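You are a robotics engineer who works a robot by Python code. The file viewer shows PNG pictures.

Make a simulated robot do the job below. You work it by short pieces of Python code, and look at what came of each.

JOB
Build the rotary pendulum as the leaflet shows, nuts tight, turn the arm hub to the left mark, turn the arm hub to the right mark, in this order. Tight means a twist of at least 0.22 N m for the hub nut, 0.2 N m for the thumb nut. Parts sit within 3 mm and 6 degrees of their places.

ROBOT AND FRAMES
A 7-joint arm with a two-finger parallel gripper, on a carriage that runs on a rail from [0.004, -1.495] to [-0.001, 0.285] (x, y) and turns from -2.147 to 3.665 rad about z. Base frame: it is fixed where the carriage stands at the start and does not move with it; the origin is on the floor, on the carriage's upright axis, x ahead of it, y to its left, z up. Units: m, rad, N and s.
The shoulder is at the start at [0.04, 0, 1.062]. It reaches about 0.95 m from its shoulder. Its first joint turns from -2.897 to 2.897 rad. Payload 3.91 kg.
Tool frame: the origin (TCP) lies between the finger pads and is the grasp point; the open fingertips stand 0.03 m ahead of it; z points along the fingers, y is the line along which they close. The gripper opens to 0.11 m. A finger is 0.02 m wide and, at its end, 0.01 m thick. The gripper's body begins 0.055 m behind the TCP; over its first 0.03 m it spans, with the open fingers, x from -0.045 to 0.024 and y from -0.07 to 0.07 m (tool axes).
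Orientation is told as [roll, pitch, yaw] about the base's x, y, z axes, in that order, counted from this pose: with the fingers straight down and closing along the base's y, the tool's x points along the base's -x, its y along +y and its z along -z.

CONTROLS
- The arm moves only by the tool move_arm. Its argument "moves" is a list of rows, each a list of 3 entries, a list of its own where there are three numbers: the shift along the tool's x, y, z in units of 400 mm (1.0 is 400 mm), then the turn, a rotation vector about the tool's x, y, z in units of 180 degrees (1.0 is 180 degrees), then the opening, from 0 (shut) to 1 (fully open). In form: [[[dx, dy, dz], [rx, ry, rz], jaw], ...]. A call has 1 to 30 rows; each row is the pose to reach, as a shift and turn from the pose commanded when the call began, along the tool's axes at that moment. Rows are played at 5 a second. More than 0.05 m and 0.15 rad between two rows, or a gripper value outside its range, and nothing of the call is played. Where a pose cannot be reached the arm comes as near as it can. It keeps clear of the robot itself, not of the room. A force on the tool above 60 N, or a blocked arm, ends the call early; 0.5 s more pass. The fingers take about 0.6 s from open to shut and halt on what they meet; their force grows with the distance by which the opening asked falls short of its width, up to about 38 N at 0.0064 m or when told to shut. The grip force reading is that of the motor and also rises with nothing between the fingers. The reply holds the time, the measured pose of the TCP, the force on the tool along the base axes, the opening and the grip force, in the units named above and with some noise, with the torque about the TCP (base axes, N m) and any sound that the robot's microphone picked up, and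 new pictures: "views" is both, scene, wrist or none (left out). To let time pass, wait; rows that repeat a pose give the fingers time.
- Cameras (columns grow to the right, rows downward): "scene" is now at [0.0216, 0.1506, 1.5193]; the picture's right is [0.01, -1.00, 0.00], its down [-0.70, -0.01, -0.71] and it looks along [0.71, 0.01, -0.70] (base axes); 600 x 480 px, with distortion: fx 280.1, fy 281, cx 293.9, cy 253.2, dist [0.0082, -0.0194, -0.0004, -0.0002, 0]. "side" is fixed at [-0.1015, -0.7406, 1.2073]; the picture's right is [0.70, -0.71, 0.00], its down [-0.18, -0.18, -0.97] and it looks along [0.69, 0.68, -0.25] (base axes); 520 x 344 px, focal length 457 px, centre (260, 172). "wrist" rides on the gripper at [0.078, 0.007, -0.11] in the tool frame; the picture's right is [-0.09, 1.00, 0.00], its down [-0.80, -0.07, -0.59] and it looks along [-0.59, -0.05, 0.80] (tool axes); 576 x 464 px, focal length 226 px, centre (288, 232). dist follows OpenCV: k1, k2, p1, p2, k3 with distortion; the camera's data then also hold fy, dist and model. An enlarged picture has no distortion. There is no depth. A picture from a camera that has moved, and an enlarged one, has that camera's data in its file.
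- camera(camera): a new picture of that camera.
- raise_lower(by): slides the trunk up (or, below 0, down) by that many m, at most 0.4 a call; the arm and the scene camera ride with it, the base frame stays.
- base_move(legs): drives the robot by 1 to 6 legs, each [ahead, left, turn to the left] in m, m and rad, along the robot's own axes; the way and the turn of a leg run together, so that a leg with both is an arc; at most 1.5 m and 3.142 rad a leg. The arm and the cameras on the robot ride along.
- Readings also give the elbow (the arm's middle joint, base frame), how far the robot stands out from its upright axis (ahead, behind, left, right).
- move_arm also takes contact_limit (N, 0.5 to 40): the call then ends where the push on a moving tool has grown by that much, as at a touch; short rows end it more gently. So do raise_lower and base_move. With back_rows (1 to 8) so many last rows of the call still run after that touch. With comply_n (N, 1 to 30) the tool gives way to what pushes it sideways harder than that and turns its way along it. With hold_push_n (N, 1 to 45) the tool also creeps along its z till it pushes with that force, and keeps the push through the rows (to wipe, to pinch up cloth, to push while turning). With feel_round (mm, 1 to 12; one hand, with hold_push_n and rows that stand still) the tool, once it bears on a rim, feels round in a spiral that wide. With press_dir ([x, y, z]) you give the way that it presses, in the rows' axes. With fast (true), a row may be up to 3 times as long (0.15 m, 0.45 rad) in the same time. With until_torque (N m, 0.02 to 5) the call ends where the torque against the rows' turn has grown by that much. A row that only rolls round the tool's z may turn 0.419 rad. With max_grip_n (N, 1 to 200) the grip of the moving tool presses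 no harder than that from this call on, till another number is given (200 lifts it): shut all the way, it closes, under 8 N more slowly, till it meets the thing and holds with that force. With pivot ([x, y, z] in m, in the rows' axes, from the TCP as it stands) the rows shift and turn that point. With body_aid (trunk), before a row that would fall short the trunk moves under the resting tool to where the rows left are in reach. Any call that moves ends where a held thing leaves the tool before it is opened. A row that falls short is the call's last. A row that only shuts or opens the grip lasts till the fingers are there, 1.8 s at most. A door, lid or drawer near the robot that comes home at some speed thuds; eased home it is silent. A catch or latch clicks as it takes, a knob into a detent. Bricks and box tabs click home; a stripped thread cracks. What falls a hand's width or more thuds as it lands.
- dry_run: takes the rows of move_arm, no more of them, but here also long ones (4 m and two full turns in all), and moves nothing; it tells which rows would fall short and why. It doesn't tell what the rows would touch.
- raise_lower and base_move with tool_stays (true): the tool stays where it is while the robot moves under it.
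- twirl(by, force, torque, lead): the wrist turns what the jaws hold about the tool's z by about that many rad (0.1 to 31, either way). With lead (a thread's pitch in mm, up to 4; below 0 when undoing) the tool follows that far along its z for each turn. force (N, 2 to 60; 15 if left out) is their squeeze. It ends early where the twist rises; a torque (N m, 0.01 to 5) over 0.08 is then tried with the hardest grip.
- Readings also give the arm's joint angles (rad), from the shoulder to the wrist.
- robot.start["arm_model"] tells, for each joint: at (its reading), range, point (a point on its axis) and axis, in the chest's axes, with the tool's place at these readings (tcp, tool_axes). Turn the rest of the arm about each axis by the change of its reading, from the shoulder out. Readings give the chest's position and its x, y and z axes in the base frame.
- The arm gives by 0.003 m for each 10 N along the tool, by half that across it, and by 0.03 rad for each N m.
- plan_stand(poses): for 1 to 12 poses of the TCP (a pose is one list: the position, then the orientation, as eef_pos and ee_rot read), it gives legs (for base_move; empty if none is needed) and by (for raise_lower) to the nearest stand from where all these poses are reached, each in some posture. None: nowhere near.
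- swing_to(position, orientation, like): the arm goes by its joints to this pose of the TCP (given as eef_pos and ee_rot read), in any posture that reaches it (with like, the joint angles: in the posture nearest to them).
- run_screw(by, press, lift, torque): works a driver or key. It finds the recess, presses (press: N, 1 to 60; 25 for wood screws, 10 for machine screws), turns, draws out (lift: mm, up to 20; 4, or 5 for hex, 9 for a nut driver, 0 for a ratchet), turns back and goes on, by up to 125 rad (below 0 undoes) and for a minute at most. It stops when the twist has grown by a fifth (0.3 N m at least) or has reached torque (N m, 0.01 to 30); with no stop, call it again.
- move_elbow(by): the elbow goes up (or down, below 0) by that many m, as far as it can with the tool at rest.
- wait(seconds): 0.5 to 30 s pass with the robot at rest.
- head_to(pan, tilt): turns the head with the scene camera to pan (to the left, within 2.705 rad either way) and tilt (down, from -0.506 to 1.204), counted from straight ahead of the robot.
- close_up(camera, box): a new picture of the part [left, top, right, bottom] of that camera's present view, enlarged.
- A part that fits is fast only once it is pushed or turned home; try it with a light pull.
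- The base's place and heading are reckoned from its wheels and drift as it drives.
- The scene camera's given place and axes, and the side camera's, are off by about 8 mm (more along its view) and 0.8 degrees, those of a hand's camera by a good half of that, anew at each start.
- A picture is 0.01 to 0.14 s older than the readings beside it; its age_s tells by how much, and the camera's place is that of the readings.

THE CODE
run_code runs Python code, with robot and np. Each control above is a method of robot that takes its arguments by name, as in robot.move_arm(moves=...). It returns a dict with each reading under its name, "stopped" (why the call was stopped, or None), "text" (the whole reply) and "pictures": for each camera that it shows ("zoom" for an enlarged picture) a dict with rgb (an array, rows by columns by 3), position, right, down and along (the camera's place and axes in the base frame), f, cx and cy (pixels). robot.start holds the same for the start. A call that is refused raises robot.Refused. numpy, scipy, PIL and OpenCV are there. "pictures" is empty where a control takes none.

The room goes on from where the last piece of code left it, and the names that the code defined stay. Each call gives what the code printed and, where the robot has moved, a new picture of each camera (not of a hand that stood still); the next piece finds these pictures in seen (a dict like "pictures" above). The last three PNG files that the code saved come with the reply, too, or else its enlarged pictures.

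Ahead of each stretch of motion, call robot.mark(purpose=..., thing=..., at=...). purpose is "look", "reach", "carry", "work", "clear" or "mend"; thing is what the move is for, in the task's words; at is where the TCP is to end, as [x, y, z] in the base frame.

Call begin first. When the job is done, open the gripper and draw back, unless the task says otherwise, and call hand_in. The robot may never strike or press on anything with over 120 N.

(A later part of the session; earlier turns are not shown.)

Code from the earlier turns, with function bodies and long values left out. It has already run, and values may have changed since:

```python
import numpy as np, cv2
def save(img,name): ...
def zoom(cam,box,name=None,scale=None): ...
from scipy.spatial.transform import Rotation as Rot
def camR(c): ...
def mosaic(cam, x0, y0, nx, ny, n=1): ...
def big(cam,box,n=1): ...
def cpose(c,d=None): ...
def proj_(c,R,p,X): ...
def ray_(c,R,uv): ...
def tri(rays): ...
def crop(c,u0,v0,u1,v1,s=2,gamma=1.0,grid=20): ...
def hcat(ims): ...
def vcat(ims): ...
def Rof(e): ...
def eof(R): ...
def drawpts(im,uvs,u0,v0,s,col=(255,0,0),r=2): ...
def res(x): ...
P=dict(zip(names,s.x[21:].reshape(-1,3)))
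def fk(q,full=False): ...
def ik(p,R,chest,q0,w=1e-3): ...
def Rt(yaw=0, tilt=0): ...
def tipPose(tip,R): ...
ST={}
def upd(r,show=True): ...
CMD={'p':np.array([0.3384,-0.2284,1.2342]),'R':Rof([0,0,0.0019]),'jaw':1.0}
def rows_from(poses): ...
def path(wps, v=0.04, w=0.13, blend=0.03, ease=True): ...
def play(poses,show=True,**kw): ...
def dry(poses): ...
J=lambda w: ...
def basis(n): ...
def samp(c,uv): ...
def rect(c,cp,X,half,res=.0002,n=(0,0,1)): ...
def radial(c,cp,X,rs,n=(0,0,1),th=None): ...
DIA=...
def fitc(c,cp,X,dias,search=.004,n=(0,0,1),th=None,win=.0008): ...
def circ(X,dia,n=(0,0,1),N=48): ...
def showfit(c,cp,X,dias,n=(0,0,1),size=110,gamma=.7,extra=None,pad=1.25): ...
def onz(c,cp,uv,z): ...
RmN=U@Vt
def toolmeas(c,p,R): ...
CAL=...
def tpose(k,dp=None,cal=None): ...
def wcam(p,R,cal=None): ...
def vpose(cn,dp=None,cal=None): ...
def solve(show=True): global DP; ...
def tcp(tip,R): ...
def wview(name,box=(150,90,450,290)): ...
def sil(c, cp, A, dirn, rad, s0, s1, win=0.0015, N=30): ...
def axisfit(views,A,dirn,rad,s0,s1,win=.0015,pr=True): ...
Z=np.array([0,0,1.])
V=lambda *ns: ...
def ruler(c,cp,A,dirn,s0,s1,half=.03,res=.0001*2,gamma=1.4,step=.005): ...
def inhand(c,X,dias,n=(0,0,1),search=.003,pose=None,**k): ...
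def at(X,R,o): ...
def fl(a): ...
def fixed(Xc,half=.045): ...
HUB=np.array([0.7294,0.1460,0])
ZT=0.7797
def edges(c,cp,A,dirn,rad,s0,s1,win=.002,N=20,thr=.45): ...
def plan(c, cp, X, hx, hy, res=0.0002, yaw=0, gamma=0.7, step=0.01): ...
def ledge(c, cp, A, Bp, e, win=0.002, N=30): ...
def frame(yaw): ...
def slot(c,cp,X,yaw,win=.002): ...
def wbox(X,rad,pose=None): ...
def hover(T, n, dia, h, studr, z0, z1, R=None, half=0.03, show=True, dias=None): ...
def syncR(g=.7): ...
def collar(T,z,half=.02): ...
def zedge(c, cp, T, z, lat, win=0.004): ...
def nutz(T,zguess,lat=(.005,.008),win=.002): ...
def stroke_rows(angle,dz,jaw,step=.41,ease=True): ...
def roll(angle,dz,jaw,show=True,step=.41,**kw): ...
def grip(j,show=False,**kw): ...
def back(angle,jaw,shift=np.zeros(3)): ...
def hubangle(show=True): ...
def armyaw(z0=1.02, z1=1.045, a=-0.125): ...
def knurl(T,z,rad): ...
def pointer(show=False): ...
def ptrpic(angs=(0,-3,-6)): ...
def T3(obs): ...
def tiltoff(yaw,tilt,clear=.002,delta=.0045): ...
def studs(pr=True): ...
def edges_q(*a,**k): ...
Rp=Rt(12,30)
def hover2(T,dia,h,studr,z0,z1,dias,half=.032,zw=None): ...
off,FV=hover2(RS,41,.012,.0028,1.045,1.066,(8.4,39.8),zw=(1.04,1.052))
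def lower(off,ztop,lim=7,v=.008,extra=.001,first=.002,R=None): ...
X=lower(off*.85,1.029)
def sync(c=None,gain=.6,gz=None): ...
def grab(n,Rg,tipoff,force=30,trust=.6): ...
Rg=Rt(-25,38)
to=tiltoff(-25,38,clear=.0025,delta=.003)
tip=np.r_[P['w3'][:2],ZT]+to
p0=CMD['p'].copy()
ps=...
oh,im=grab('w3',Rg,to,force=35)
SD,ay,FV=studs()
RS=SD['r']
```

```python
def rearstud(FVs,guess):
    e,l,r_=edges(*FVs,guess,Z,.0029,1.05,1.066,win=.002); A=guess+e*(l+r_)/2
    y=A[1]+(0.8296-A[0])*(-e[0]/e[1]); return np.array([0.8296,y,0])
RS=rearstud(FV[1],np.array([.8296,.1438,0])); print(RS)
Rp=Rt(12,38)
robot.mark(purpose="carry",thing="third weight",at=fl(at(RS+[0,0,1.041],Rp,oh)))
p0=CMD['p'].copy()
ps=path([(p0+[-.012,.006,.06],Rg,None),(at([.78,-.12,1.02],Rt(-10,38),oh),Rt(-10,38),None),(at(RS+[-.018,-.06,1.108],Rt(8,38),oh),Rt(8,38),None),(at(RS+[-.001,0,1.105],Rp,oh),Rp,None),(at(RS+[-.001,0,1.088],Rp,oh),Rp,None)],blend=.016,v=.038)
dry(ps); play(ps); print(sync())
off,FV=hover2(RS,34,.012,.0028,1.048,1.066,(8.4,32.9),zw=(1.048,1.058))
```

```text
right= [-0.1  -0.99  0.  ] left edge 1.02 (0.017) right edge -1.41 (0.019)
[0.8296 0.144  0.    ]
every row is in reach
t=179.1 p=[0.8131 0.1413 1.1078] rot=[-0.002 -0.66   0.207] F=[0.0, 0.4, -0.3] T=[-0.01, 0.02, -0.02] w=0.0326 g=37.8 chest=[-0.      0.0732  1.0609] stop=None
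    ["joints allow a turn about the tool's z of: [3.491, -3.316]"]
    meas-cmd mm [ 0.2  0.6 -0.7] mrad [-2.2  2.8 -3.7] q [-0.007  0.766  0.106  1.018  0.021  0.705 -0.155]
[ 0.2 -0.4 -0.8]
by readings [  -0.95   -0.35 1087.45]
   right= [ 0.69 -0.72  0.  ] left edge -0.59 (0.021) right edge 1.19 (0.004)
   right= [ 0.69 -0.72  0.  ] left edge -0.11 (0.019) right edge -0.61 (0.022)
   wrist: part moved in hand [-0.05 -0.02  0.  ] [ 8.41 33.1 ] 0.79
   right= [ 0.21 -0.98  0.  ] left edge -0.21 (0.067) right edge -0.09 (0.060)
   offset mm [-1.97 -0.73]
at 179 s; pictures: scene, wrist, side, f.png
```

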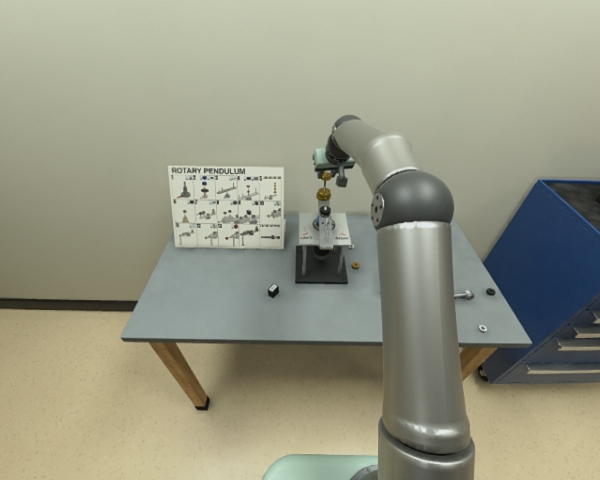

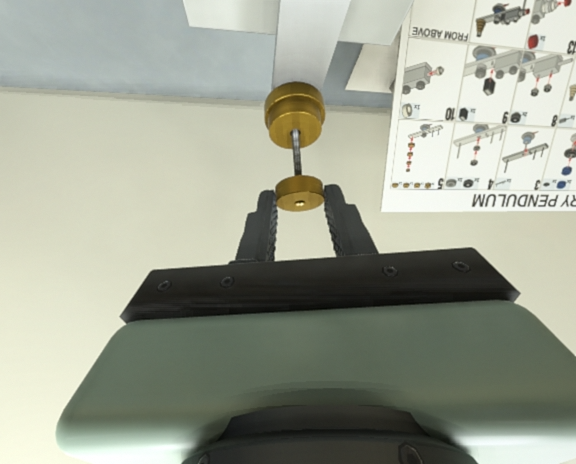

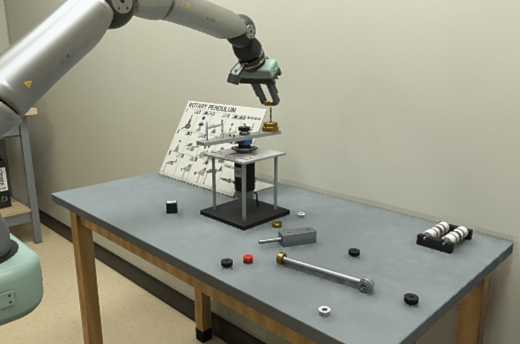

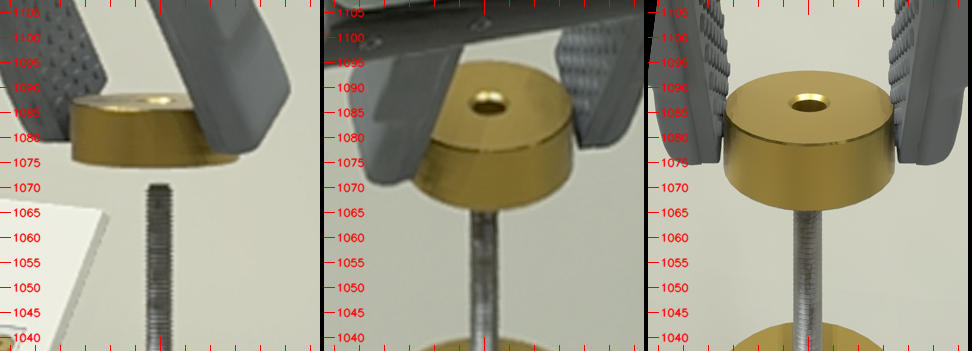

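```python
X=lower(np.array([-.0018,-.0006,0]),1.041)
FV=fixed(X,half=.035); save(hcat([ruler(*v,RS,Z,.99,1.075,half=.032) for v in FV]),"f.png")
```

```text
t=181.9 p=[0.8131 0.1401 1.0614] rot=[-0.002 -0.66   0.207] F=[0.4, -0.1, -0.6] T=[0.0, 0.02, 0.03] w=0.0326 g=38.0 chest=[-0.      0.0732  1.0609] stop=None
    ["joints allow a turn about the tool's z of: [3.665, -3.316]"]
    meas-cmd mm [-1.7 -1.   0.9] mrad [-2.2  2.8 -3.7] q [-0.002  0.798  0.112  1.091  0.023  0.6   -0.166]
[-1.  -1.7  0.9]
part top at [0.8296 0.1428 1.0408]
at 182 s; pictures: scene, wrist, side, f.png
```

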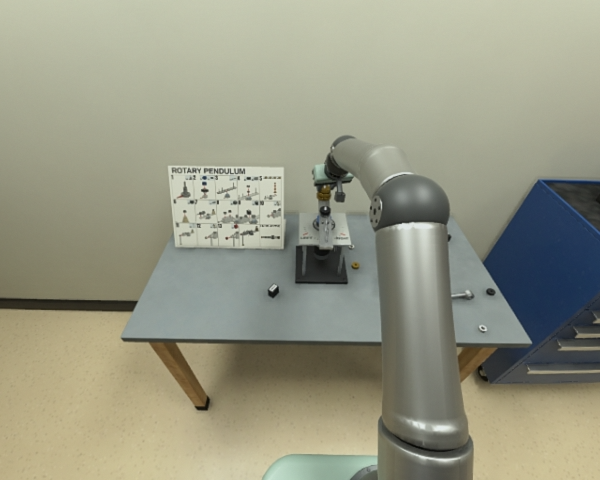

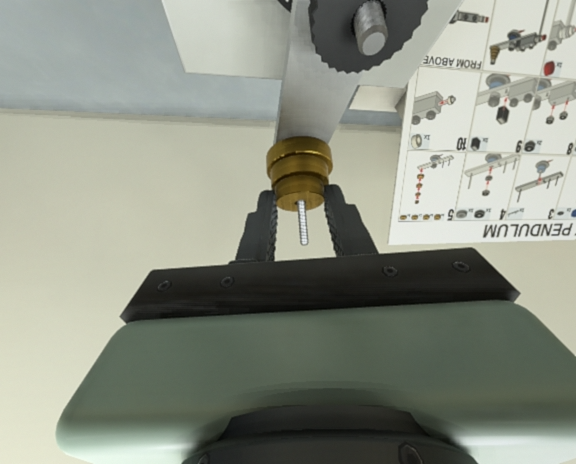

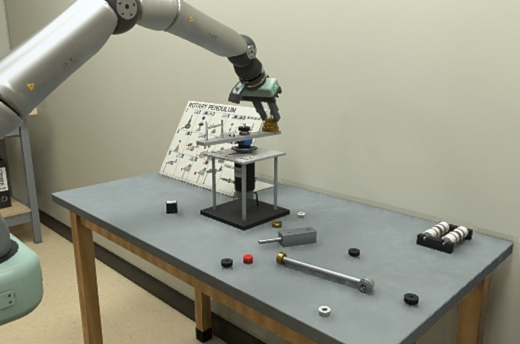

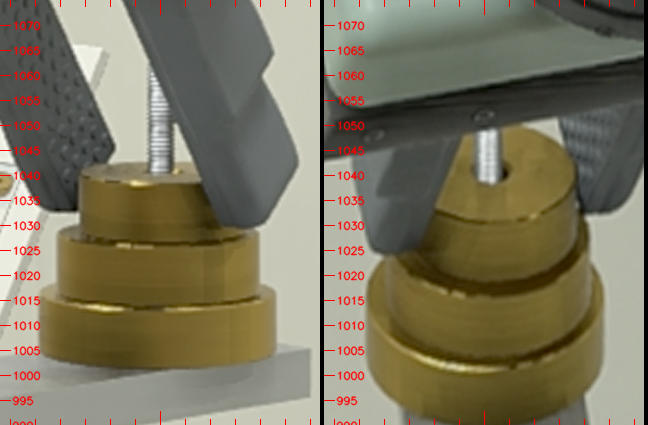

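```python
def boxpts(lo,hi,st=.008):
    g=[np.linspace(a,b,max(2,int(np.ceil((b-a)/st))+1)) for a,b in zip(lo,hi)]
    Q=np.stack(np.meshgrid(*g,indexing='ij'),-1).reshape(-1,3)
    return Q[(np.isclose(Q,lo)|np.isclose(Q,hi)).any(1)]
def handpts(w):
    out={}
    f=[]
    for s_ in(1,-1):
        for q in(boxpts([-.01,w/2,.008],[.01,w/2+.011,.0303],.004),boxpts([-.011,w/2,-.055],[.011,w/2+.016,.008],.005)): f.append(q*[1,s_,1])
    out['fing']=np.vstack(f)
    out['body']=np.vstack([boxpts([-.045,-.07,-.085],[.024,.07,-.055],.005),boxpts([-.045,-.068,-.108],[.03,.068,-.075],.005)])
    t=np.linspace(0,2*np.pi,24,endpoint=False)
    out['wrist']=np.vstack([np.c_[.046*np.cos(t),.046*np.sin(t),np.full(24,z)] for z in np.arange(-.25,-.1,.008)])
    Rc_=RmN; cube=boxpts([-.017,-.017,-.036],[.017,.017,0],.005)@Rc_.T+[.077,.003,-.111]
    out['cam']=np.vstack([cube,boxpts([.04,-.008,-.135],[.085,.012,-.118],.005)])
    return out
def dbox(Q,cen,half,yaw=0):
    q=np.abs((Q-cen)@frame(yaw).T)-half; return np.linalg.norm(np.maximum(q,0),axis=1)+np.minimum(q.max(1),0)
def dcyl(Q,xy,r,z0,z1):
    q=np.c_[np.linalg.norm(Q[:,:2]-xy[:2],axis=1)-r,np.abs(Q[:,2]-(z0+z1)/2)-(z1-z0)/2]; return np.linalg.norm(np.maximum(q,0),axis=1)+np.minimum(q.max(1),0)
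def dcap(Q,a,b,r):
    t=np.clip((Q-a)@(b-a)/((b-a)@(b-a)),0,1); return np.linalg.norm(Q-a-t[:,None]*(b-a),axis=1)-r
AY=[np.radians(-1.8)]
def onarm(a,b=0,z=0): ex,ey,_=frame(AY[0]); return HUB+a*ex+b*ey+[0,0,z]
OB={'table':lambda Q:dbox(Q,np.array([.73,.15,ZT-.02]),np.array([.31,.6,.02])),
'plate':lambda Q:dbox(Q,HUB+[0,0,.9535],np.array([.081,.081,.003])),
'base':lambda Q:dbox(Q,HUB+[0,0,.787],np.array([.089,.089,.008])),
'posts':lambda Q:np.min([dcyl(Q,HUB+[a,b,0],.007,.79,.953) for a in(-.066,.066) for b in(-.066,.066)],0),
'hub':lambda Q:np.minimum(np.minimum(dcyl(Q,HUB,.036,.956,.971),dcyl(Q,HUB,.022,.97,.995)),np.minimum(dcyl(Q,HUB,.017,1.0,1.027),dcyl(Q,HUB,.004,1.0,1.036))),
'bar':lambda Q:dbox(Q,onarm(-.01,0,1.0),np.array([.135,.018,.005]),AY[0]),
'fstuds':lambda Q:np.minimum(dcyl(Q,onarm(-.125),.003,1.0,1.053),dcyl(Q,onarm(-.075),.003,1.0,1.053)),
'rear':lambda Q:np.min([dcyl(Q,onarm(.1),r,1.0,z) for r,z in((.003,1.071),(.024,1.017),(.0205,1.029),(.017,1.041))],0),
'leaflet':lambda Q:dbox((Q-[.80,.49,.78])@Rot.from_euler('y',22,degrees=True).as_matrix(),np.array([0,0,.155]),np.array([.006,.225,.16])),
'block':lambda Q:dbox(Q,np.array([.681,-.089,.795]),np.array([.046,.018,.015]),np.radians(-26.4)),
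'pend':lambda Q:dcap(Q,np.array([.567,-.139,.794]),np.array([.594,-.33,.793]),.015),
'rollers':lambda Q:dbox(Q,np.array([.925,-.335,.795]),np.array([.07,.05,.018])),
'sensor':lambda Q:dcyl(Q,np.array([.59,.306]),.022,.78,.815)}
for n in['w4','nutA','nutB','nutC','spN','spF','cap']: OB[n]=(lambda n:lambda Q:dcyl(Q,P[n],.0135,.78,P[n][2]))(n)
def clear(poses,skip=(),w=None,arm=True,top=5):
    best={}; q=ST['q'].copy()
    for i,(p,R,j) in enumerate(poses):
        H=handpts(w or max(j*.11,.02)); Qs={k:v@R.T+p for k,v in H.items()}; rad=dict.fromkeys(Qs,0)
        if arm:
            q,e=ik(p,R,ST['chest'],q); pts=fk(q,True)[2]+ST['chest']
            Qs['fore']=np.linspace(pts[3],pts[5],20); rad['fore']=.055; Qs['upper']=np.linspace(pts[1],pts[3],20); rad['upper']=.07
        for k,Q in Qs.items():
            for n,f in OB.items():
                if n in skip: continue
                d=f(Q).min()-rad[k]
                if d<best.get((k,n),(9,))[0]: best[(k,n)]=(d,i)
    print('clear:',[(k+'-'+n,round(float(d*1e3)),i) for (k,n),(d,i) in sorted(best.items(),key=lambda a:a[1][0])[:top]],'of',len(poses),'q',q.round(2))
Rg=Rt(60,30); to=tiltoff(60,30,clear=.0025); tip=np.r_[P['w4'][:2],ZT]+to
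p0=CMD['p'].copy(); CMD['jaw']=J(.048)
ps=path([(p0+[-.022,-.005,.045],Rp,None),(tcp([.77,.03,1.085],Rt(22,35)),Rt(22,35),None),(tcp([.715,-.02,1.0],Rt(48,32)),Rt(48,32),J(.044)),(tcp(tip+[-.012,-.025,.10],Rg),Rg,None),(tcp(tip+[0,0,.025],Rg),Rg,None)],blend=.016)
clear(ps); clear([(tcp(tip,Rg),Rg,J(.044))]); dry(ps); CMD['jaw']=0
save(np.zeros((8,8,3),np.uint8),"f.png")
```

```text
clear: [('fing-rear', 13, 0), ('fing-w4', 18, 13), ('body-posts', 19, 13), ('fing-base', 24, 13), ('body-plate', 24, 11)] of 14 q [ 0.52  1.1   0.52  1.24  0.08  0.73 -1.41]
clear: [('fing-table', 2, 0), ('fing-w4', 9, 0), ('fing-base', 10, 0), ('body-posts', 19, 0), ('body-plate', 40, 0)] of 1 q [ 0.57  1.18  0.61  1.23 -0.07  0.7  -1.33]
every row is in reach
at 182 s; pictures: scene, wrist, side, f.png
```

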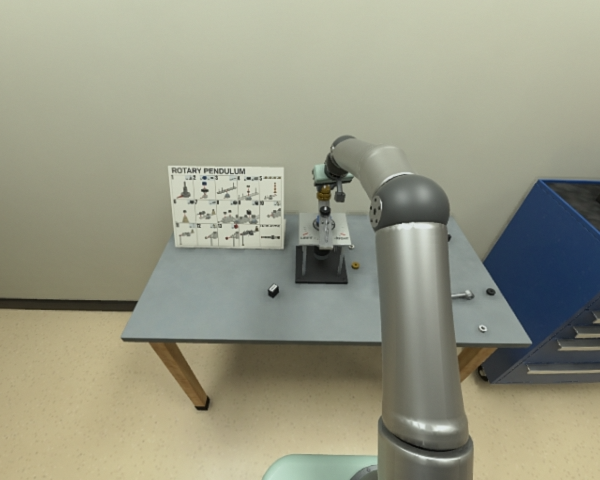

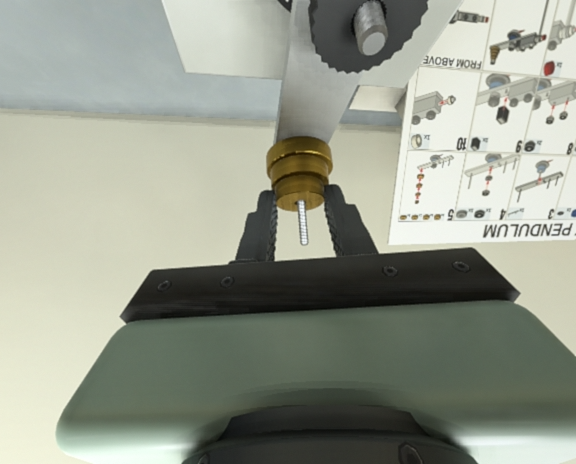

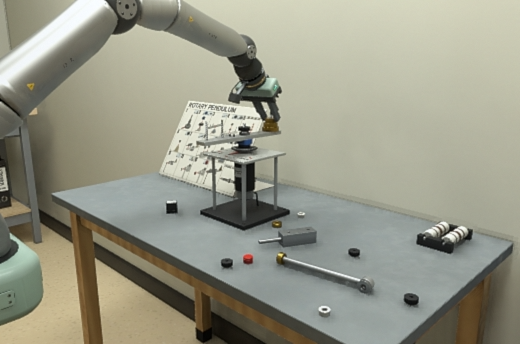

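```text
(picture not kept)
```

```python
robot.mark(purpose="clear",thing="third weight",at=fl(CMD['p']+[-.022,0,.045]))
grip(J(.048))
robot.mark(purpose="reach",thing="smallest weight",at=fl(tcp(tip,Rg)))
play(ps)
DIA['w4']=(8.4,25.9)
oh,im=grab('w4',Rg,to,force=35)
FV=fixed(RS+[0,0,1.05],half=.03); RS=rearstud(FV[1],RS); print(RS)
save(im,"f.png")
```

```text
t=185.6 p=[0.7194 0.0108 0.8383] rot=[ 0.003 -0.524  1.045] F=[-0.2, 0.3, -0.2] T=[0.02, 0.01, 0.0] w=0.0444 g=0.1 chest=[-0.0001  0.0732  1.0609] stop=None
    ["joints allow a turn about the tool's z of: [4.887, -2.094]"]
    meas-cmd mm [ 2.   1.4 -0.1] mrad [ 1.6  2.  -0.7] q [ 0.522  1.108  0.517  1.23   0.077  0.738 -1.401]
[ 1.9  0.7 -0.1]
seen off [-0.3  0.4  0. ] [ 8.46 26.14] 0.79
[ 0.4  2.9 -0.8]
t=187.3 p=[0.7168 0.0127 0.8127] rot=[ 0.003 -0.524  1.045] F=[0.1, 0.1, -0.2] T=[0.01, 0.0, -0.01] w=0.0256 g=37.9 chest=[-0.      0.0732  1.0609] stop=None
    ['mean force: [0.1, 0.07, -0.31]', "joints allow a turn about the tool's z of: [4.887, -2.094]"]
    meas-cmd mm [-0.6  0.4 -0. ] mrad [ 1.6  2.  -0.7] q [ 0.52   1.147  0.513  1.234  0.073  0.702 -1.417]
[ 0.1  0.4 -0.1]
in hand [ 3.72 -0.02 22.02] dia [ 8.35 25.83] q 0.89 at [0.7213 0.0193 0.7917]
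   right= [-0.1  -0.99  0.  ] left edge 2.00 (0.020) right edge -0.50 (0.021)
[0.8296 0.1432 0.    ]
at 187 s; pictures: scene, wrist, side, f.png
```

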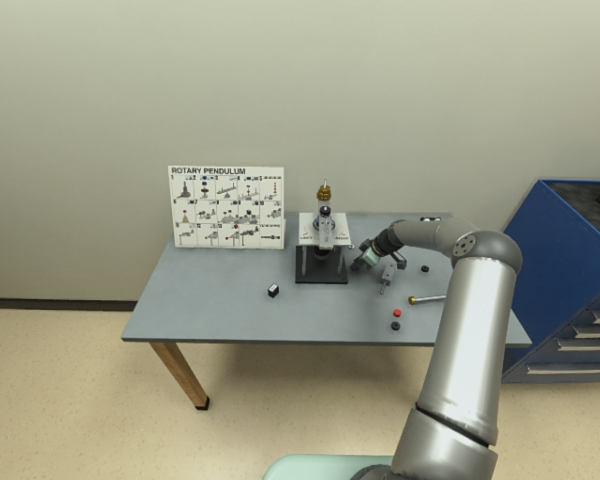

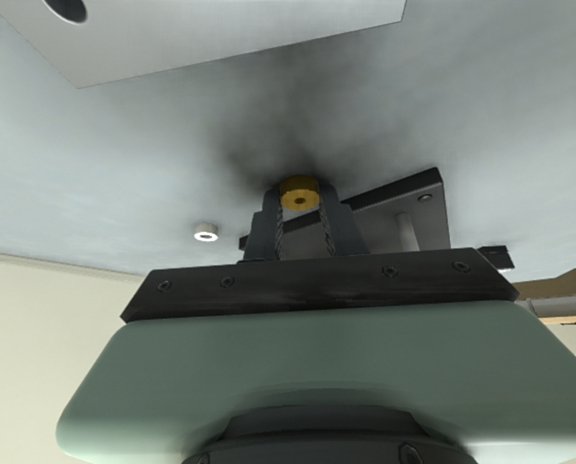

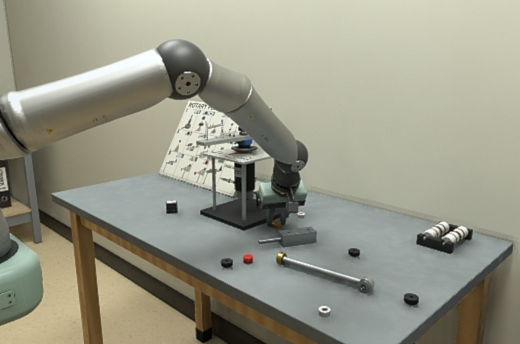

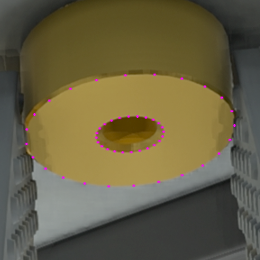

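```python
OB.pop('w4'); Rp=Rt(12,30)
robot.mark(purpose="carry",thing="smallest weight",at=fl(at(RS+[0,0,1.053],Rp,oh)))
p0=CMD['p'].copy()
ps=path([(p0+[-.008,-.022,.07],Rg,None),(at([.72,-.025,1.0],Rt(50,30),oh),Rt(50,30),None),(at([.77,.03,1.095],Rt(28,30),oh),Rt(28,30),None),(at(RS+[-.001,0,1.108],Rp,oh),Rp,None),(at(RS+[-.001,0,1.089],Rp,oh),Rp,None)],blend=.016,v=.038)
clear(ps,w=.027); dry(ps); play(ps); print(sync())
off,FV=hover2(RS,27,.012,.0028,1.048,1.066,(8.4,25.9),zw=(1.055,1.064))
```

```text
clear: [('fing-rear', 13, 13), ('fing-table', 20, 0), ('body-posts', 21, 0), ('fing-base', 23, 0), ('body-plate', 28, 1)] of 14 q [-0.02  0.9   0.14  0.72 -0.05  1.   -0.12]
every row is in reach
t=190.7 p=[0.8202 0.1416 1.1105] rot=[-0.001 -0.518  0.21 ] F=[0.7, 0.3, -0.6] T=[0.02, 0.01, 0.02] w=0.0256 g=37.7 chest=[-0.      0.0733  1.0609] stop=None
    ["joints allow a turn about the tool's z of: [3.316, -3.142]"]
    meas-cmd mm [-0.8 -0.   0.6] mrad [-2.   5.3  0.1] q [-0.021  0.902  0.127  0.719 -0.042  1.011 -0.12 ]
[-0.3  0.4  0.2]
by readings [  -1.3     0.16 1089.07]
   right= [ 0.69 -0.72  0.  ] left edge 0.22 (0.023) right edge -2.66 (0.002)
   right= [ 0.69 -0.72  0.  ] left edge -0.23 (0.018) right edge -0.71 (0.022)
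   wrist: part moved in hand [-0.09 -0.    0.  ] [ 8.29 25.66] 0.84
   right= [ 0.21 -0.98  0.  ] left edge -0.33 (0.065) right edge -0.17 (0.063)
   offset mm [-0.72  0.04]
at 191 s; pictures: scene, wrist, side, f.png
```

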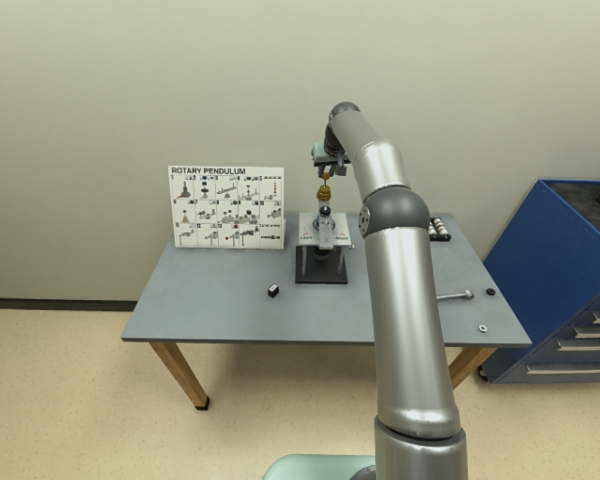

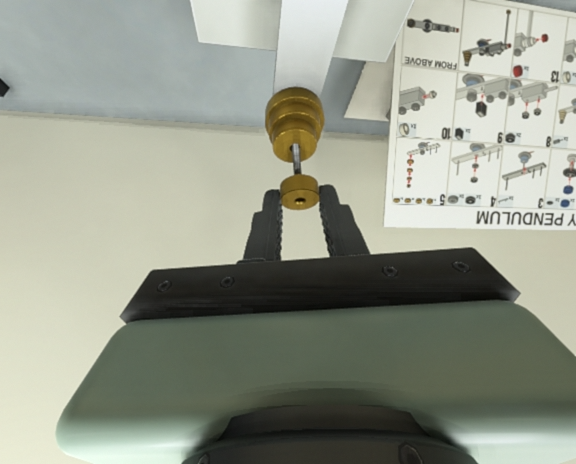

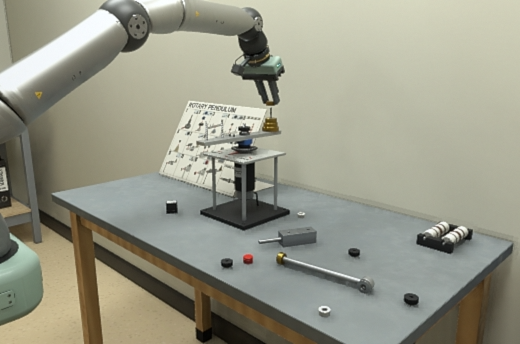

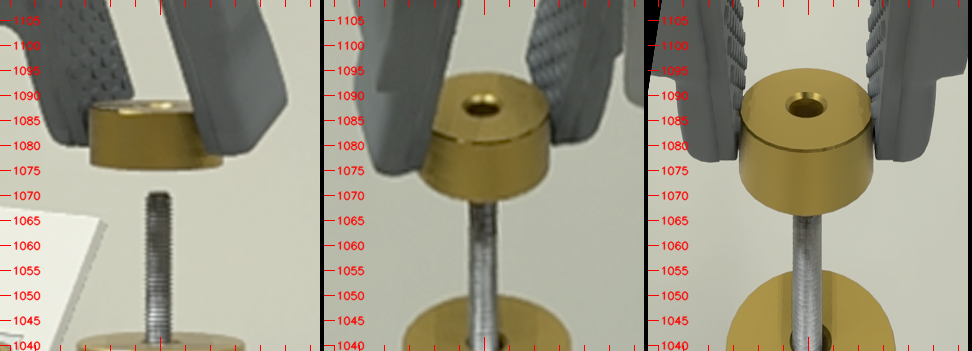

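```python
X=lower(np.array([-.0008,0,0]),1.053)
FV=fixed(X,half=.035); save(hcat([ruler(*v,RS,Z,.99,1.075,half=.032) for v in FV]),"f.png")
```

```text
t=193.0 p=[0.8206 0.1399 1.0747] rot=[ 0.    -0.517  0.211] F=[-2.4, 2.0, 0.1] T=[0.06, 0.02, 0.04] w=0.0256 g=38.0 chest=[-0.0003  0.0733  1.0609] stop=None
    ["joints allow a turn about the tool's z of: [3.491, -3.142]"]
    meas-cmd mm [-1.  -2.   1.7] mrad [-1.4  6.5  1.6] q [-0.012  0.908  0.129  0.805 -0.038  0.92  -0.127]
[-0.2 -1.9  1.5]
part top at [0.8289 0.1418 1.0533]
at 193 s; pictures: scene, wrist, side, f.png
```

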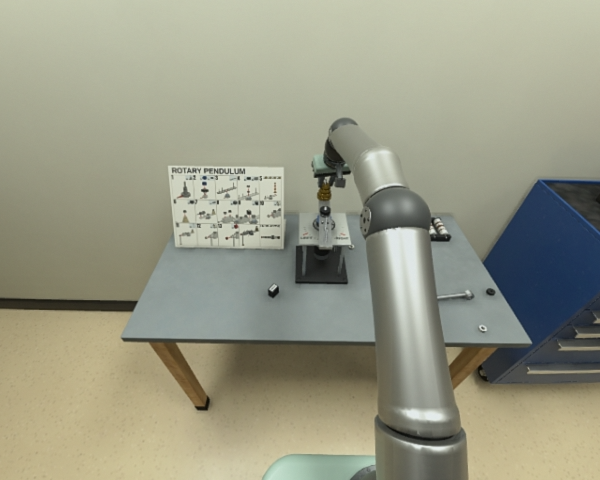

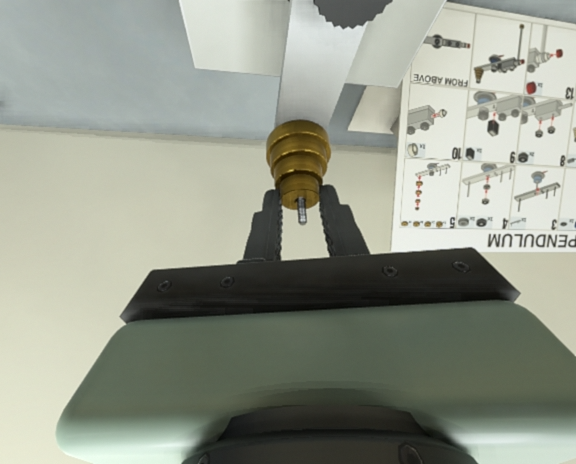

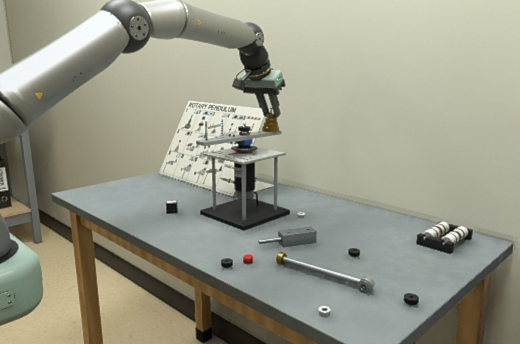

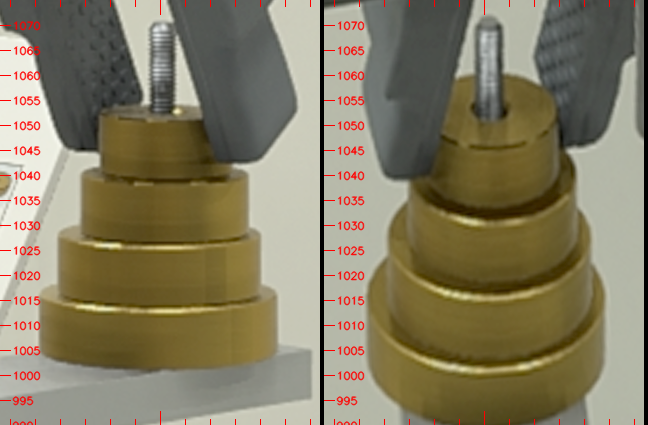

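```python
print(syncR(.6))
OB['rear']=lambda Q:np.min([dcyl(Q,onarm(.1),r,1.0,z) for r,z in((.003,1.071),(.024,1.017),(.0205,1.029),(.017,1.041),(.0135,1.053))],0)
TL=45
tst=[(tcp(RS+[0,0,1.068]+tiltoff(y,TL,0,.003)*[1,1,0],Rt(y,TL)),Rt(y,TL),J(.036)) for y in list(range(12,60,8))+list(range(60,-53,-8))]
dry(tst); clear(tst,skip=['rear'])
for y in(60,5,-52):
    R=Rt(y,TL); q,e=ik(tcp(RS+[0,0,1.068]+tiltoff(y,TL,0,.003)*[1,1,0],R),R,ST['chest'],ST['q']); print(y,q.round(2),round(e,4))
Rg=Rt(-10,TL); to=tiltoff(-10,TL,clear=.003,delta=.003); tip=np.r_[P['nutB'][:2],ZT]+to
p0=CMD['p'].copy(); CMD['jaw']=J(.042)
ps=path([(p0+[-.016,-.004,.036],Rp,None),(tcp([.78,.02,1.09],Rt(6,34)),Rt(6,34),None),(tcp([.68,-.27,.97],Rt(-5,42)),Rt(-5,42),J(.044)),(tcp(tip+[-.005,0,.09],Rg),Rg,None),(tcp(tip+[0,0,.025],Rg),Rg,None)],blend=.014)
clear(ps); clear([(tcp(tip,Rg),Rg,J(.044))]); dry(ps); CMD['jaw']=0
save(np.zeros((8,8,3),np.uint8),"f.png")
```

```text
[-0.8  6.1  1.6]
every row is in reach
clear: [('cam-fstuds', 45, 14), ('fing-bar', 56, 0), ('fing-hub', 66, 6), ('body-hub', 75, 4), ('cam-hub', 78, 14)] of 21 q [-0.42  1.16 -0.66  0.44 -0.11  1.25  1.16]
60 [ 0.25  1.11  0.57  0.54  0.2   1.18 -1.16] 0.0
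5 [-0.07  0.72  0.03  1.2  -0.04  0.44  0.03] 0.0
-52 [-0.37  1.13 -0.4   0.44 -0.36  1.27  1.21] 0.0
clear: [('fing-rear', 12, 0), ('fing-nutB', 17, 19), ('fing-table', 28, 19), ('fing-pend', 35, 19), ('fing-bar', 56, 0)] of 20 q [ 1.22  1.14  0.63  1.38  0.15  0.16 -1.06]
clear: [('fing-table', 3, 0), ('fing-nutB', 9, 0), ('fing-pend', 26, 0), ('cam-table', 38, 0), ('cam-spN', 41, 0)] of 1 q [ 1.26  1.23  0.72  1.36 -0.3   0.14 -0.7 ]
every row is in reach
at 193 s; pictures: scene, wrist, side, f.png
```

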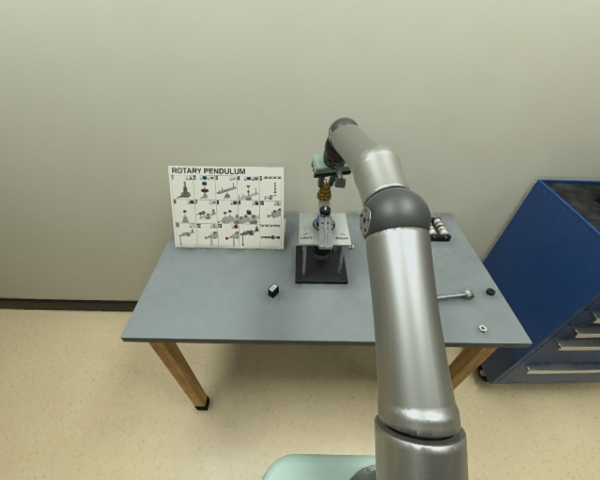

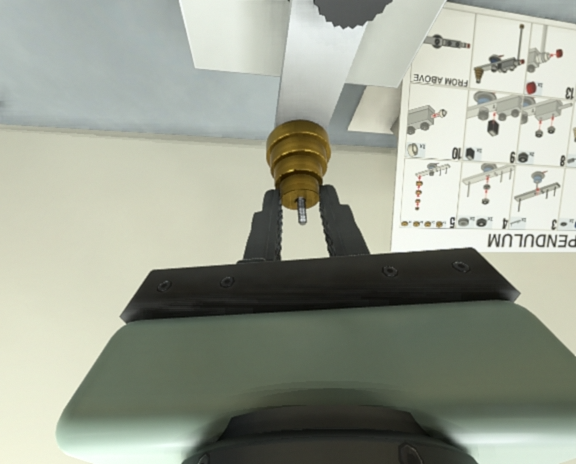

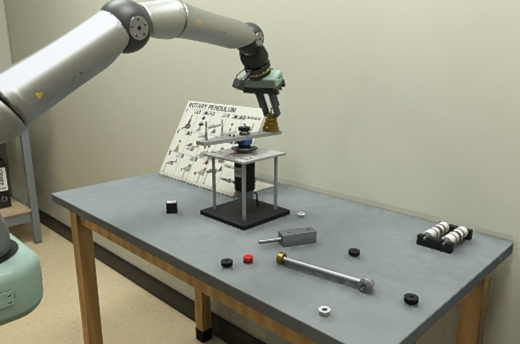

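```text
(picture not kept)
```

```python
Rg=Rt(-35,TL); to=tiltoff(-35,TL,clear=.003,delta=.003); tip=np.r_[P['nutB'][:2],ZT]+to
robot.mark(purpose="clear",thing="smallest weight",at=fl(CMD['p']+[-.016,0,.036]))
grip(J(.042))
p0=CMD['p'].copy()
ps=path([(p0+[-.016,-.004,.036],Rp,None),(tcp([.78,.02,1.09],Rt(2,34)),Rt(2,34),None),(tcp([.68,-.27,.97],Rt(-22,42)),Rt(-22,42),J(.044)),(tcp(tip+[-.005,0,.09],Rg),Rg,None),(tcp(tip+[0,0,.025],Rg),Rg,None)],blend=.014)
clear(ps); clear([(tcp(tip,Rg),Rg,J(.044))])
robot.mark(purpose="reach",thing="thumb nut",at=fl(tcp(tip,Rg)))
play(ps)
for n in('nutA','nutB','nutC'): DIA[n]=(7.4,25.2)
oh,im=grab('nutB',Rg,to,force=30)
FV=fixed(RS+[0,0,1.05],half=.03)
e,l,r_=edges(*FV[1],RS,Z,.0025,1.06,1.068,win=.002)
save(hcat([im,ruler(*FV[1],RS,Z,1.04,1.08,half=.02)]),"f.png")
```

```text
clear: [('fing-rear', 12, 0), ('fing-nutB', 17, 19), ('fing-table', 28, 19), ('fing-pend', 38, 19), ('body-pend', 50, 19)] of 20 q [ 0.85  0.99  0.19  1.5   0.1  -0.12 -0.31]
clear: [('fing-table', 3, 0), ('fing-nutB', 9, 0), ('fing-pend', 22, 0), ('body-pend', 25, 0), ('cam-spN', 28, 0)] of 1 q [ 0.82  1.03  0.13  1.49 -0.11 -0.15 -0.07]
t=198.2 p=[ 0.5978 -0.3994  0.835 ] rot=[-0.001 -0.792 -0.614] F=[-0.4, 0.5, 0.2] T=[0.0, -0.03, 0.0] w=0.0435 g=0.0 chest=[-0.      0.0732  1.0609] stop=None
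    ["joints allow a turn about the tool's z of: [5.585, -5.236]"]
    meas-cmd mm [ 1.6  1.7 -1.2] mrad [-4.4 -5.  -3.8] q [ 0.855  0.99   0.187  1.504  0.11  -0.127 -0.314]
[ 1.4  1.6 -2. ]
seen off [0.1 0.2 0. ] [ 6.3  25.49] 0.46
[ 1.  -0.5 -0.4]
t=200.5 p=[ 0.5973 -0.401   0.8119] rot=[-0.001 -0.792 -0.614] F=[-0.8, 0.5, -0.2] T=[-0.02, 0.06, 0.0] w=0.0244 g=29.4 chest=[-0.      0.0732  1.0609] stop=None
    ['mean force: [-0.02, -0.21, -0.11]', "joints allow a turn about the tool's z of: [5.585, -5.236]"]
    meas-cmd mm [0.4 0.2 1. ] mrad [-4.4 -5.  -3.8] q [ 0.862  1.038  0.195  1.485  0.094 -0.154 -0.318]
[0.1 0.1 0.1]
in hand [ 0.52 -0.17 24.41] dia [ 5.75 25.84] q 0.36 at [ 0.6107 -0.4111  0.7934]
   right= [-0.1  -0.99  0.  ] left edge 2.00 (0.018) right edge 0.18 (0.021)
at 201 s; pictures: scene, wrist, side, f.png
```

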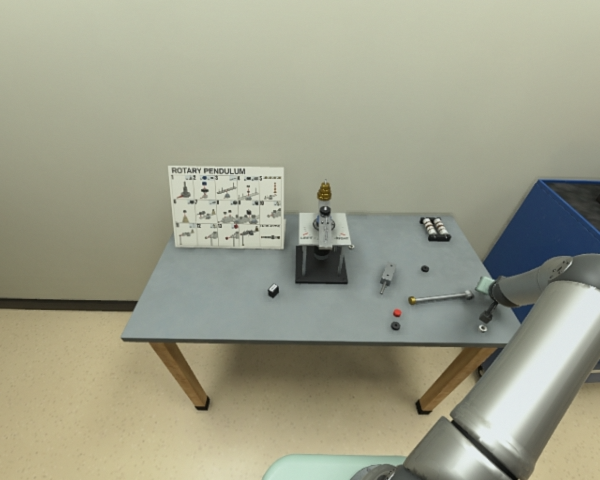

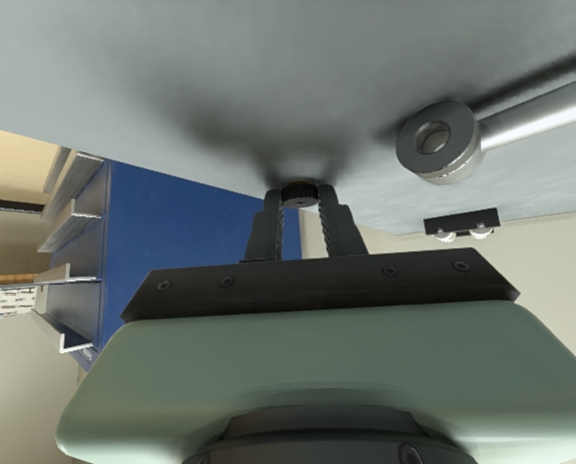

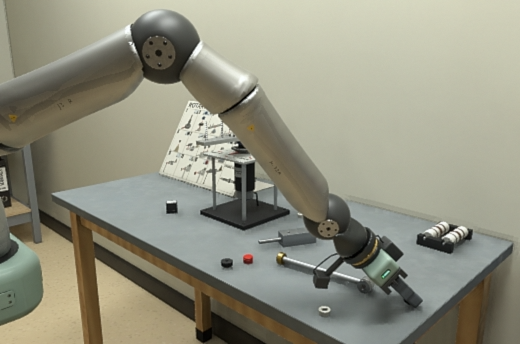

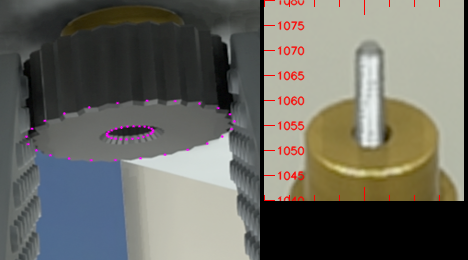

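```python
OB.pop('nutB'); RS=np.array([.8296,.1421,0]); Rp=Rt(12,TL); print(syncR(.5))
robot.mark(purpose="carry",thing="thumb nut",at=fl(at(RS+[0,0,1.073],Rp,oh)))
p0=CMD['p'].copy()
ps=path([(p0+[0,0,.07],Rg,None),(at([.70,-.22,1.0],Rt(-20,TL),oh),Rt(-20,TL),None),(at(RS+[-.02,-.07,1.108],Rt(6,TL),oh),Rt(6,TL),None),(at(RS+[0,0,1.108],Rp,oh),Rp,None),(at(RS+[0,0,1.091],Rp,oh),Rp,None)],blend=.016,v=.04)
clear(ps,w=.026); play(ps); print(sync())
def hovernut(T,z0,z1,zw=None,cr=.008):
    X=ST['pm']+ST['Rm']@oh; print('by readings',((X-T)*1e3).round(2))
    FV=fixed(X-[0,0,.012],half=.03)
    c=wview('t',(252,140,348,235)); cp=wcam(ST['pm'],ST['Rm'])
    _,sl,sr=edges(*FV[0],T,Z,.0027,z0,z1,win=.0013)
    e1,tl,tr=edges(c,cp,T,Z,.0029,*(zw or (z0,z1)),win=.0025)
    save(hcat([ruler(*v,T,Z,X[2]-.04,X[2]+.012,half=.022,res=.000125) for v in FV+[(c,cp)]]),"f.png")
    return FV,(c,cp),X
FV,WV,X=hovernut(RS,1.057,1.067)
```

```text
[-3.  -3.6 -2.6]
clear: [('fing-rear', 13, 19), ('fing-table', 22, 0), ('fing-pend', 39, 0), ('body-pend', 44, 0), ('cam-spN', 47, 0)] of 20 q [ 0.03  0.72  0.15  1.16  0.04  0.5  -0.19]
t=204.9 p=[0.8125 0.1391 1.1091] rot=[-0.003 -0.782  0.213] F=[0.6, -0.1, 0.3] T=[0.03, 0.03, 0.01] w=0.0244 g=28.9 chest=[-0.      0.0733  1.0609] stop=None
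    ["joints allow a turn about the tool's z of: [3.665, -3.316]"]
    meas-cmd mm [-0.5  0.3  0.5] mrad [-2.8  2.9  1.4] q [ 0.035  0.716  0.157  1.154  0.028  0.503 -0.185]
[-0.4 -0.3  0.3]
by readings [  -0.29   -0.19 1091.15]
   right= [ 0.69 -0.73  0.  ] left edge -0.28 (0.019) right edge -0.58 (0.021)
   right= [ 0.21 -0.98  0.  ] left edge -0.73 (0.057) right edge -0.84 (0.055)
at 205 s; pictures: scene, wrist, side, f.png
```

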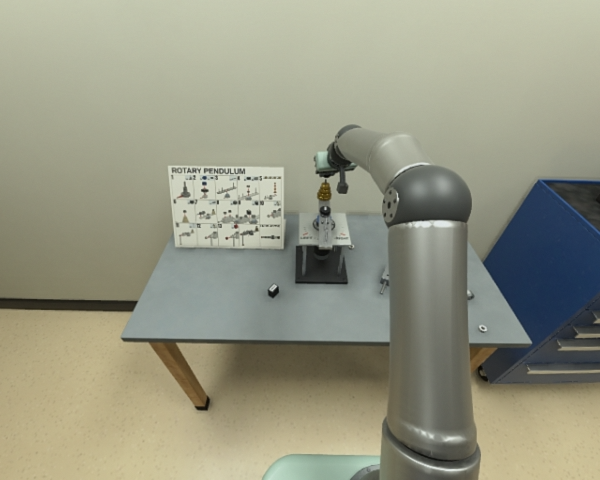

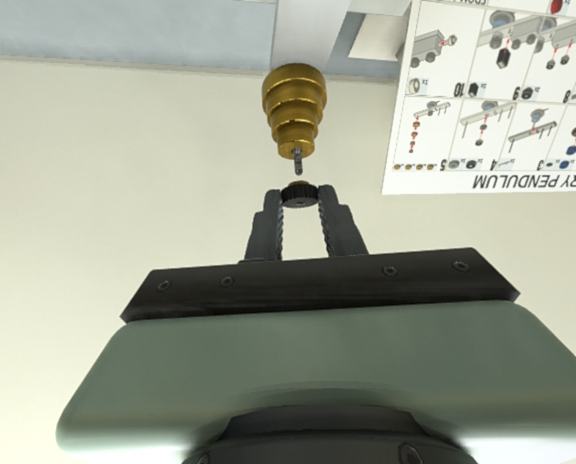

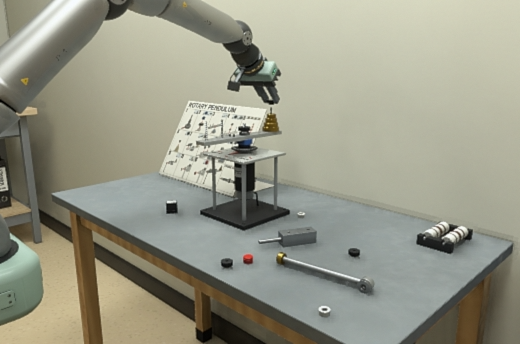

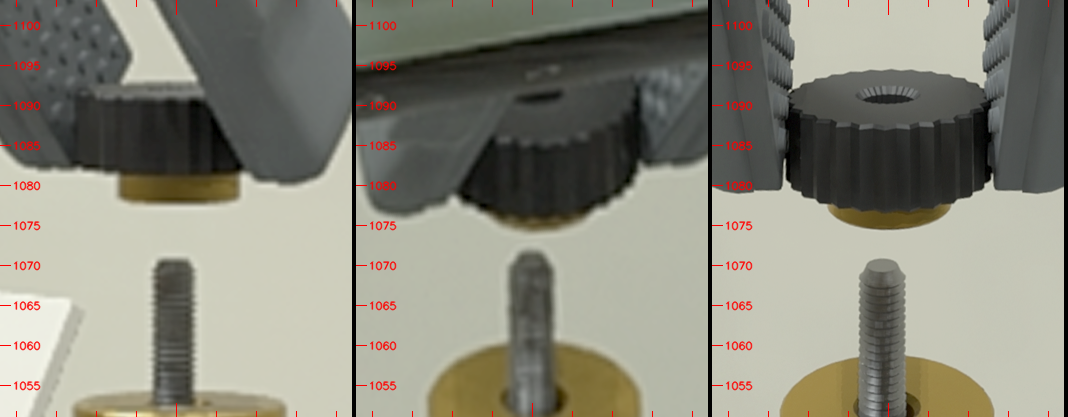

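```python
X=lower(np.array([-.0001,-.0009,0]),1.069,lim=5,v=.004,extra=0,first=.003)
FV,WV,X=hovernut(RS,1.054,1.057)
```

```text
t=206.7 p=[0.8123 0.1368 1.0874] rot=[ 0.002 -0.782  0.21 ] F=[3.6, 0.7, -0.3] T=[0.03, -0.04, -0.02] w=0.0244 g=29.3 chest=[0.0002 0.0732 1.0608] stop=None
    ["joints allow a turn about the tool's z of: [3.84, -3.491]"]
    meas-cmd mm [-0.6 -2.7  0.7] mrad [0.7 3.6 2. ] q [ 0.038  0.73   0.161  1.192  0.03   0.45  -0.19 ]
[-0.1 -2.4  1.1]
part top at [0.8293 0.1408 1.07  ]
by readings [  -0.31   -1.27 1069.96]
   right= [ 0.69 -0.73  0.  ] left edge 0.43 (0.022) right edge -0.29 (0.023)
   right= [ 0.22 -0.98  0.  ] left edge -2.50 (0.009) right edge 0.89 (0.004)
at 207 s; pictures: scene, wrist, side, f.png
```

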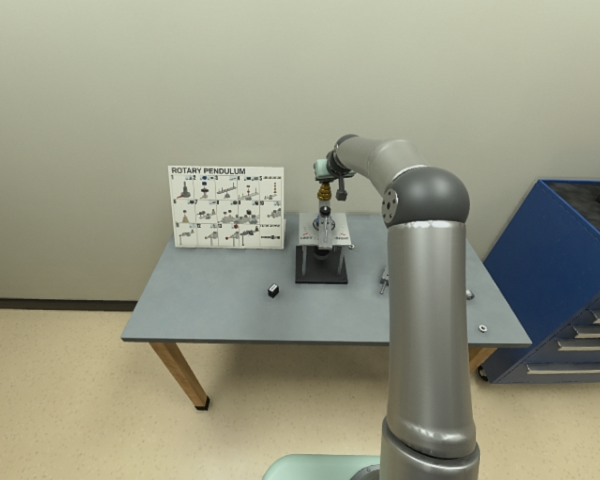

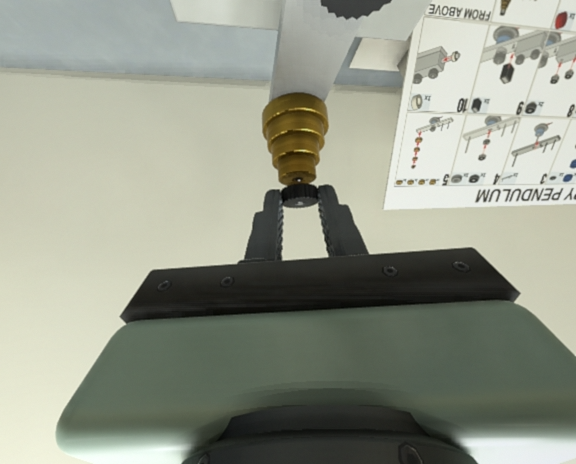

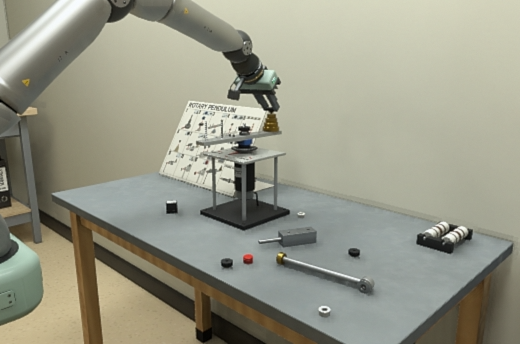

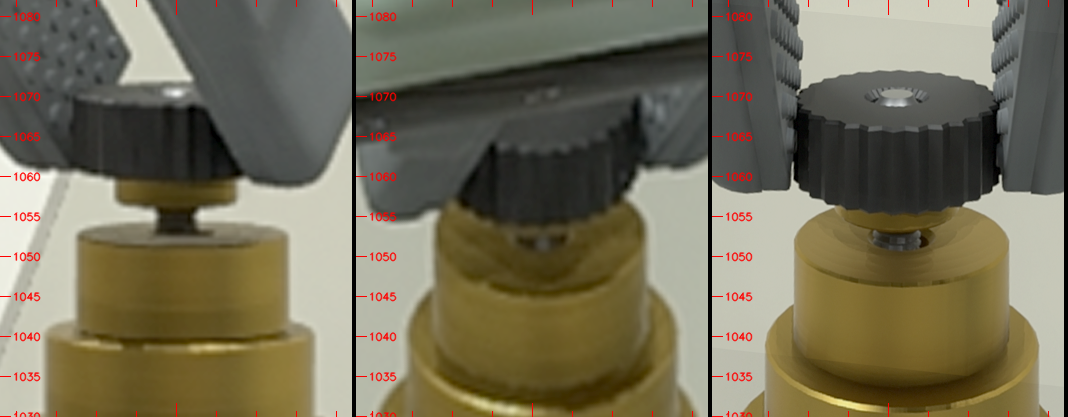

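```python
p0=CMD['p'].copy()
r=play([(p0+[.0005,.0003,-.001*i],CMD['R'],0) for i in(1,2,3,4)],contact_limit=4); print(sync())
def gap(T,zg,win=.002,lat=(.0045,.0065)):
    c0=robot.camera(camera='side')["pictures"]['side']; cp=cpose(c0,CAL['side']); u,v=proj_(c0,*cp,np.r_[T[:2],zg])[0]
    c=big('side',[u-43,v-28,u+43,v+28],n=2); return c,cp
c,cp=gap(RS,1.06); save(ruler(c,cp,RS,Z,1.04,1.08,half=.022,res=.000125),"f.png")
```

```text
t=208.1 p=[0.8124 0.137  1.0872] rot=[ 0.    -0.787  0.21 ] F=[-1.0, 0.0, 0.5] T=[0.02, -0.09, -0.01] w=0.0244 g=28.8 chest=[-0.0001  0.0732  1.0608] stop=stopped in row 4: the force on the tool changed by as much as was asked; the commanded pose now lies on the row's line, as far along as the tool got
    ["joints allow a turn about the tool's z of: [3.84, -3.491]", "stopped in row 4: the force on the tool changed by as much as was asked; the commanded pose now lies on the row's line, as far along as the tool got"]
[0.5 0.3 0.4]
at 208 s; pictures: scene, wrist, side, f.png
```

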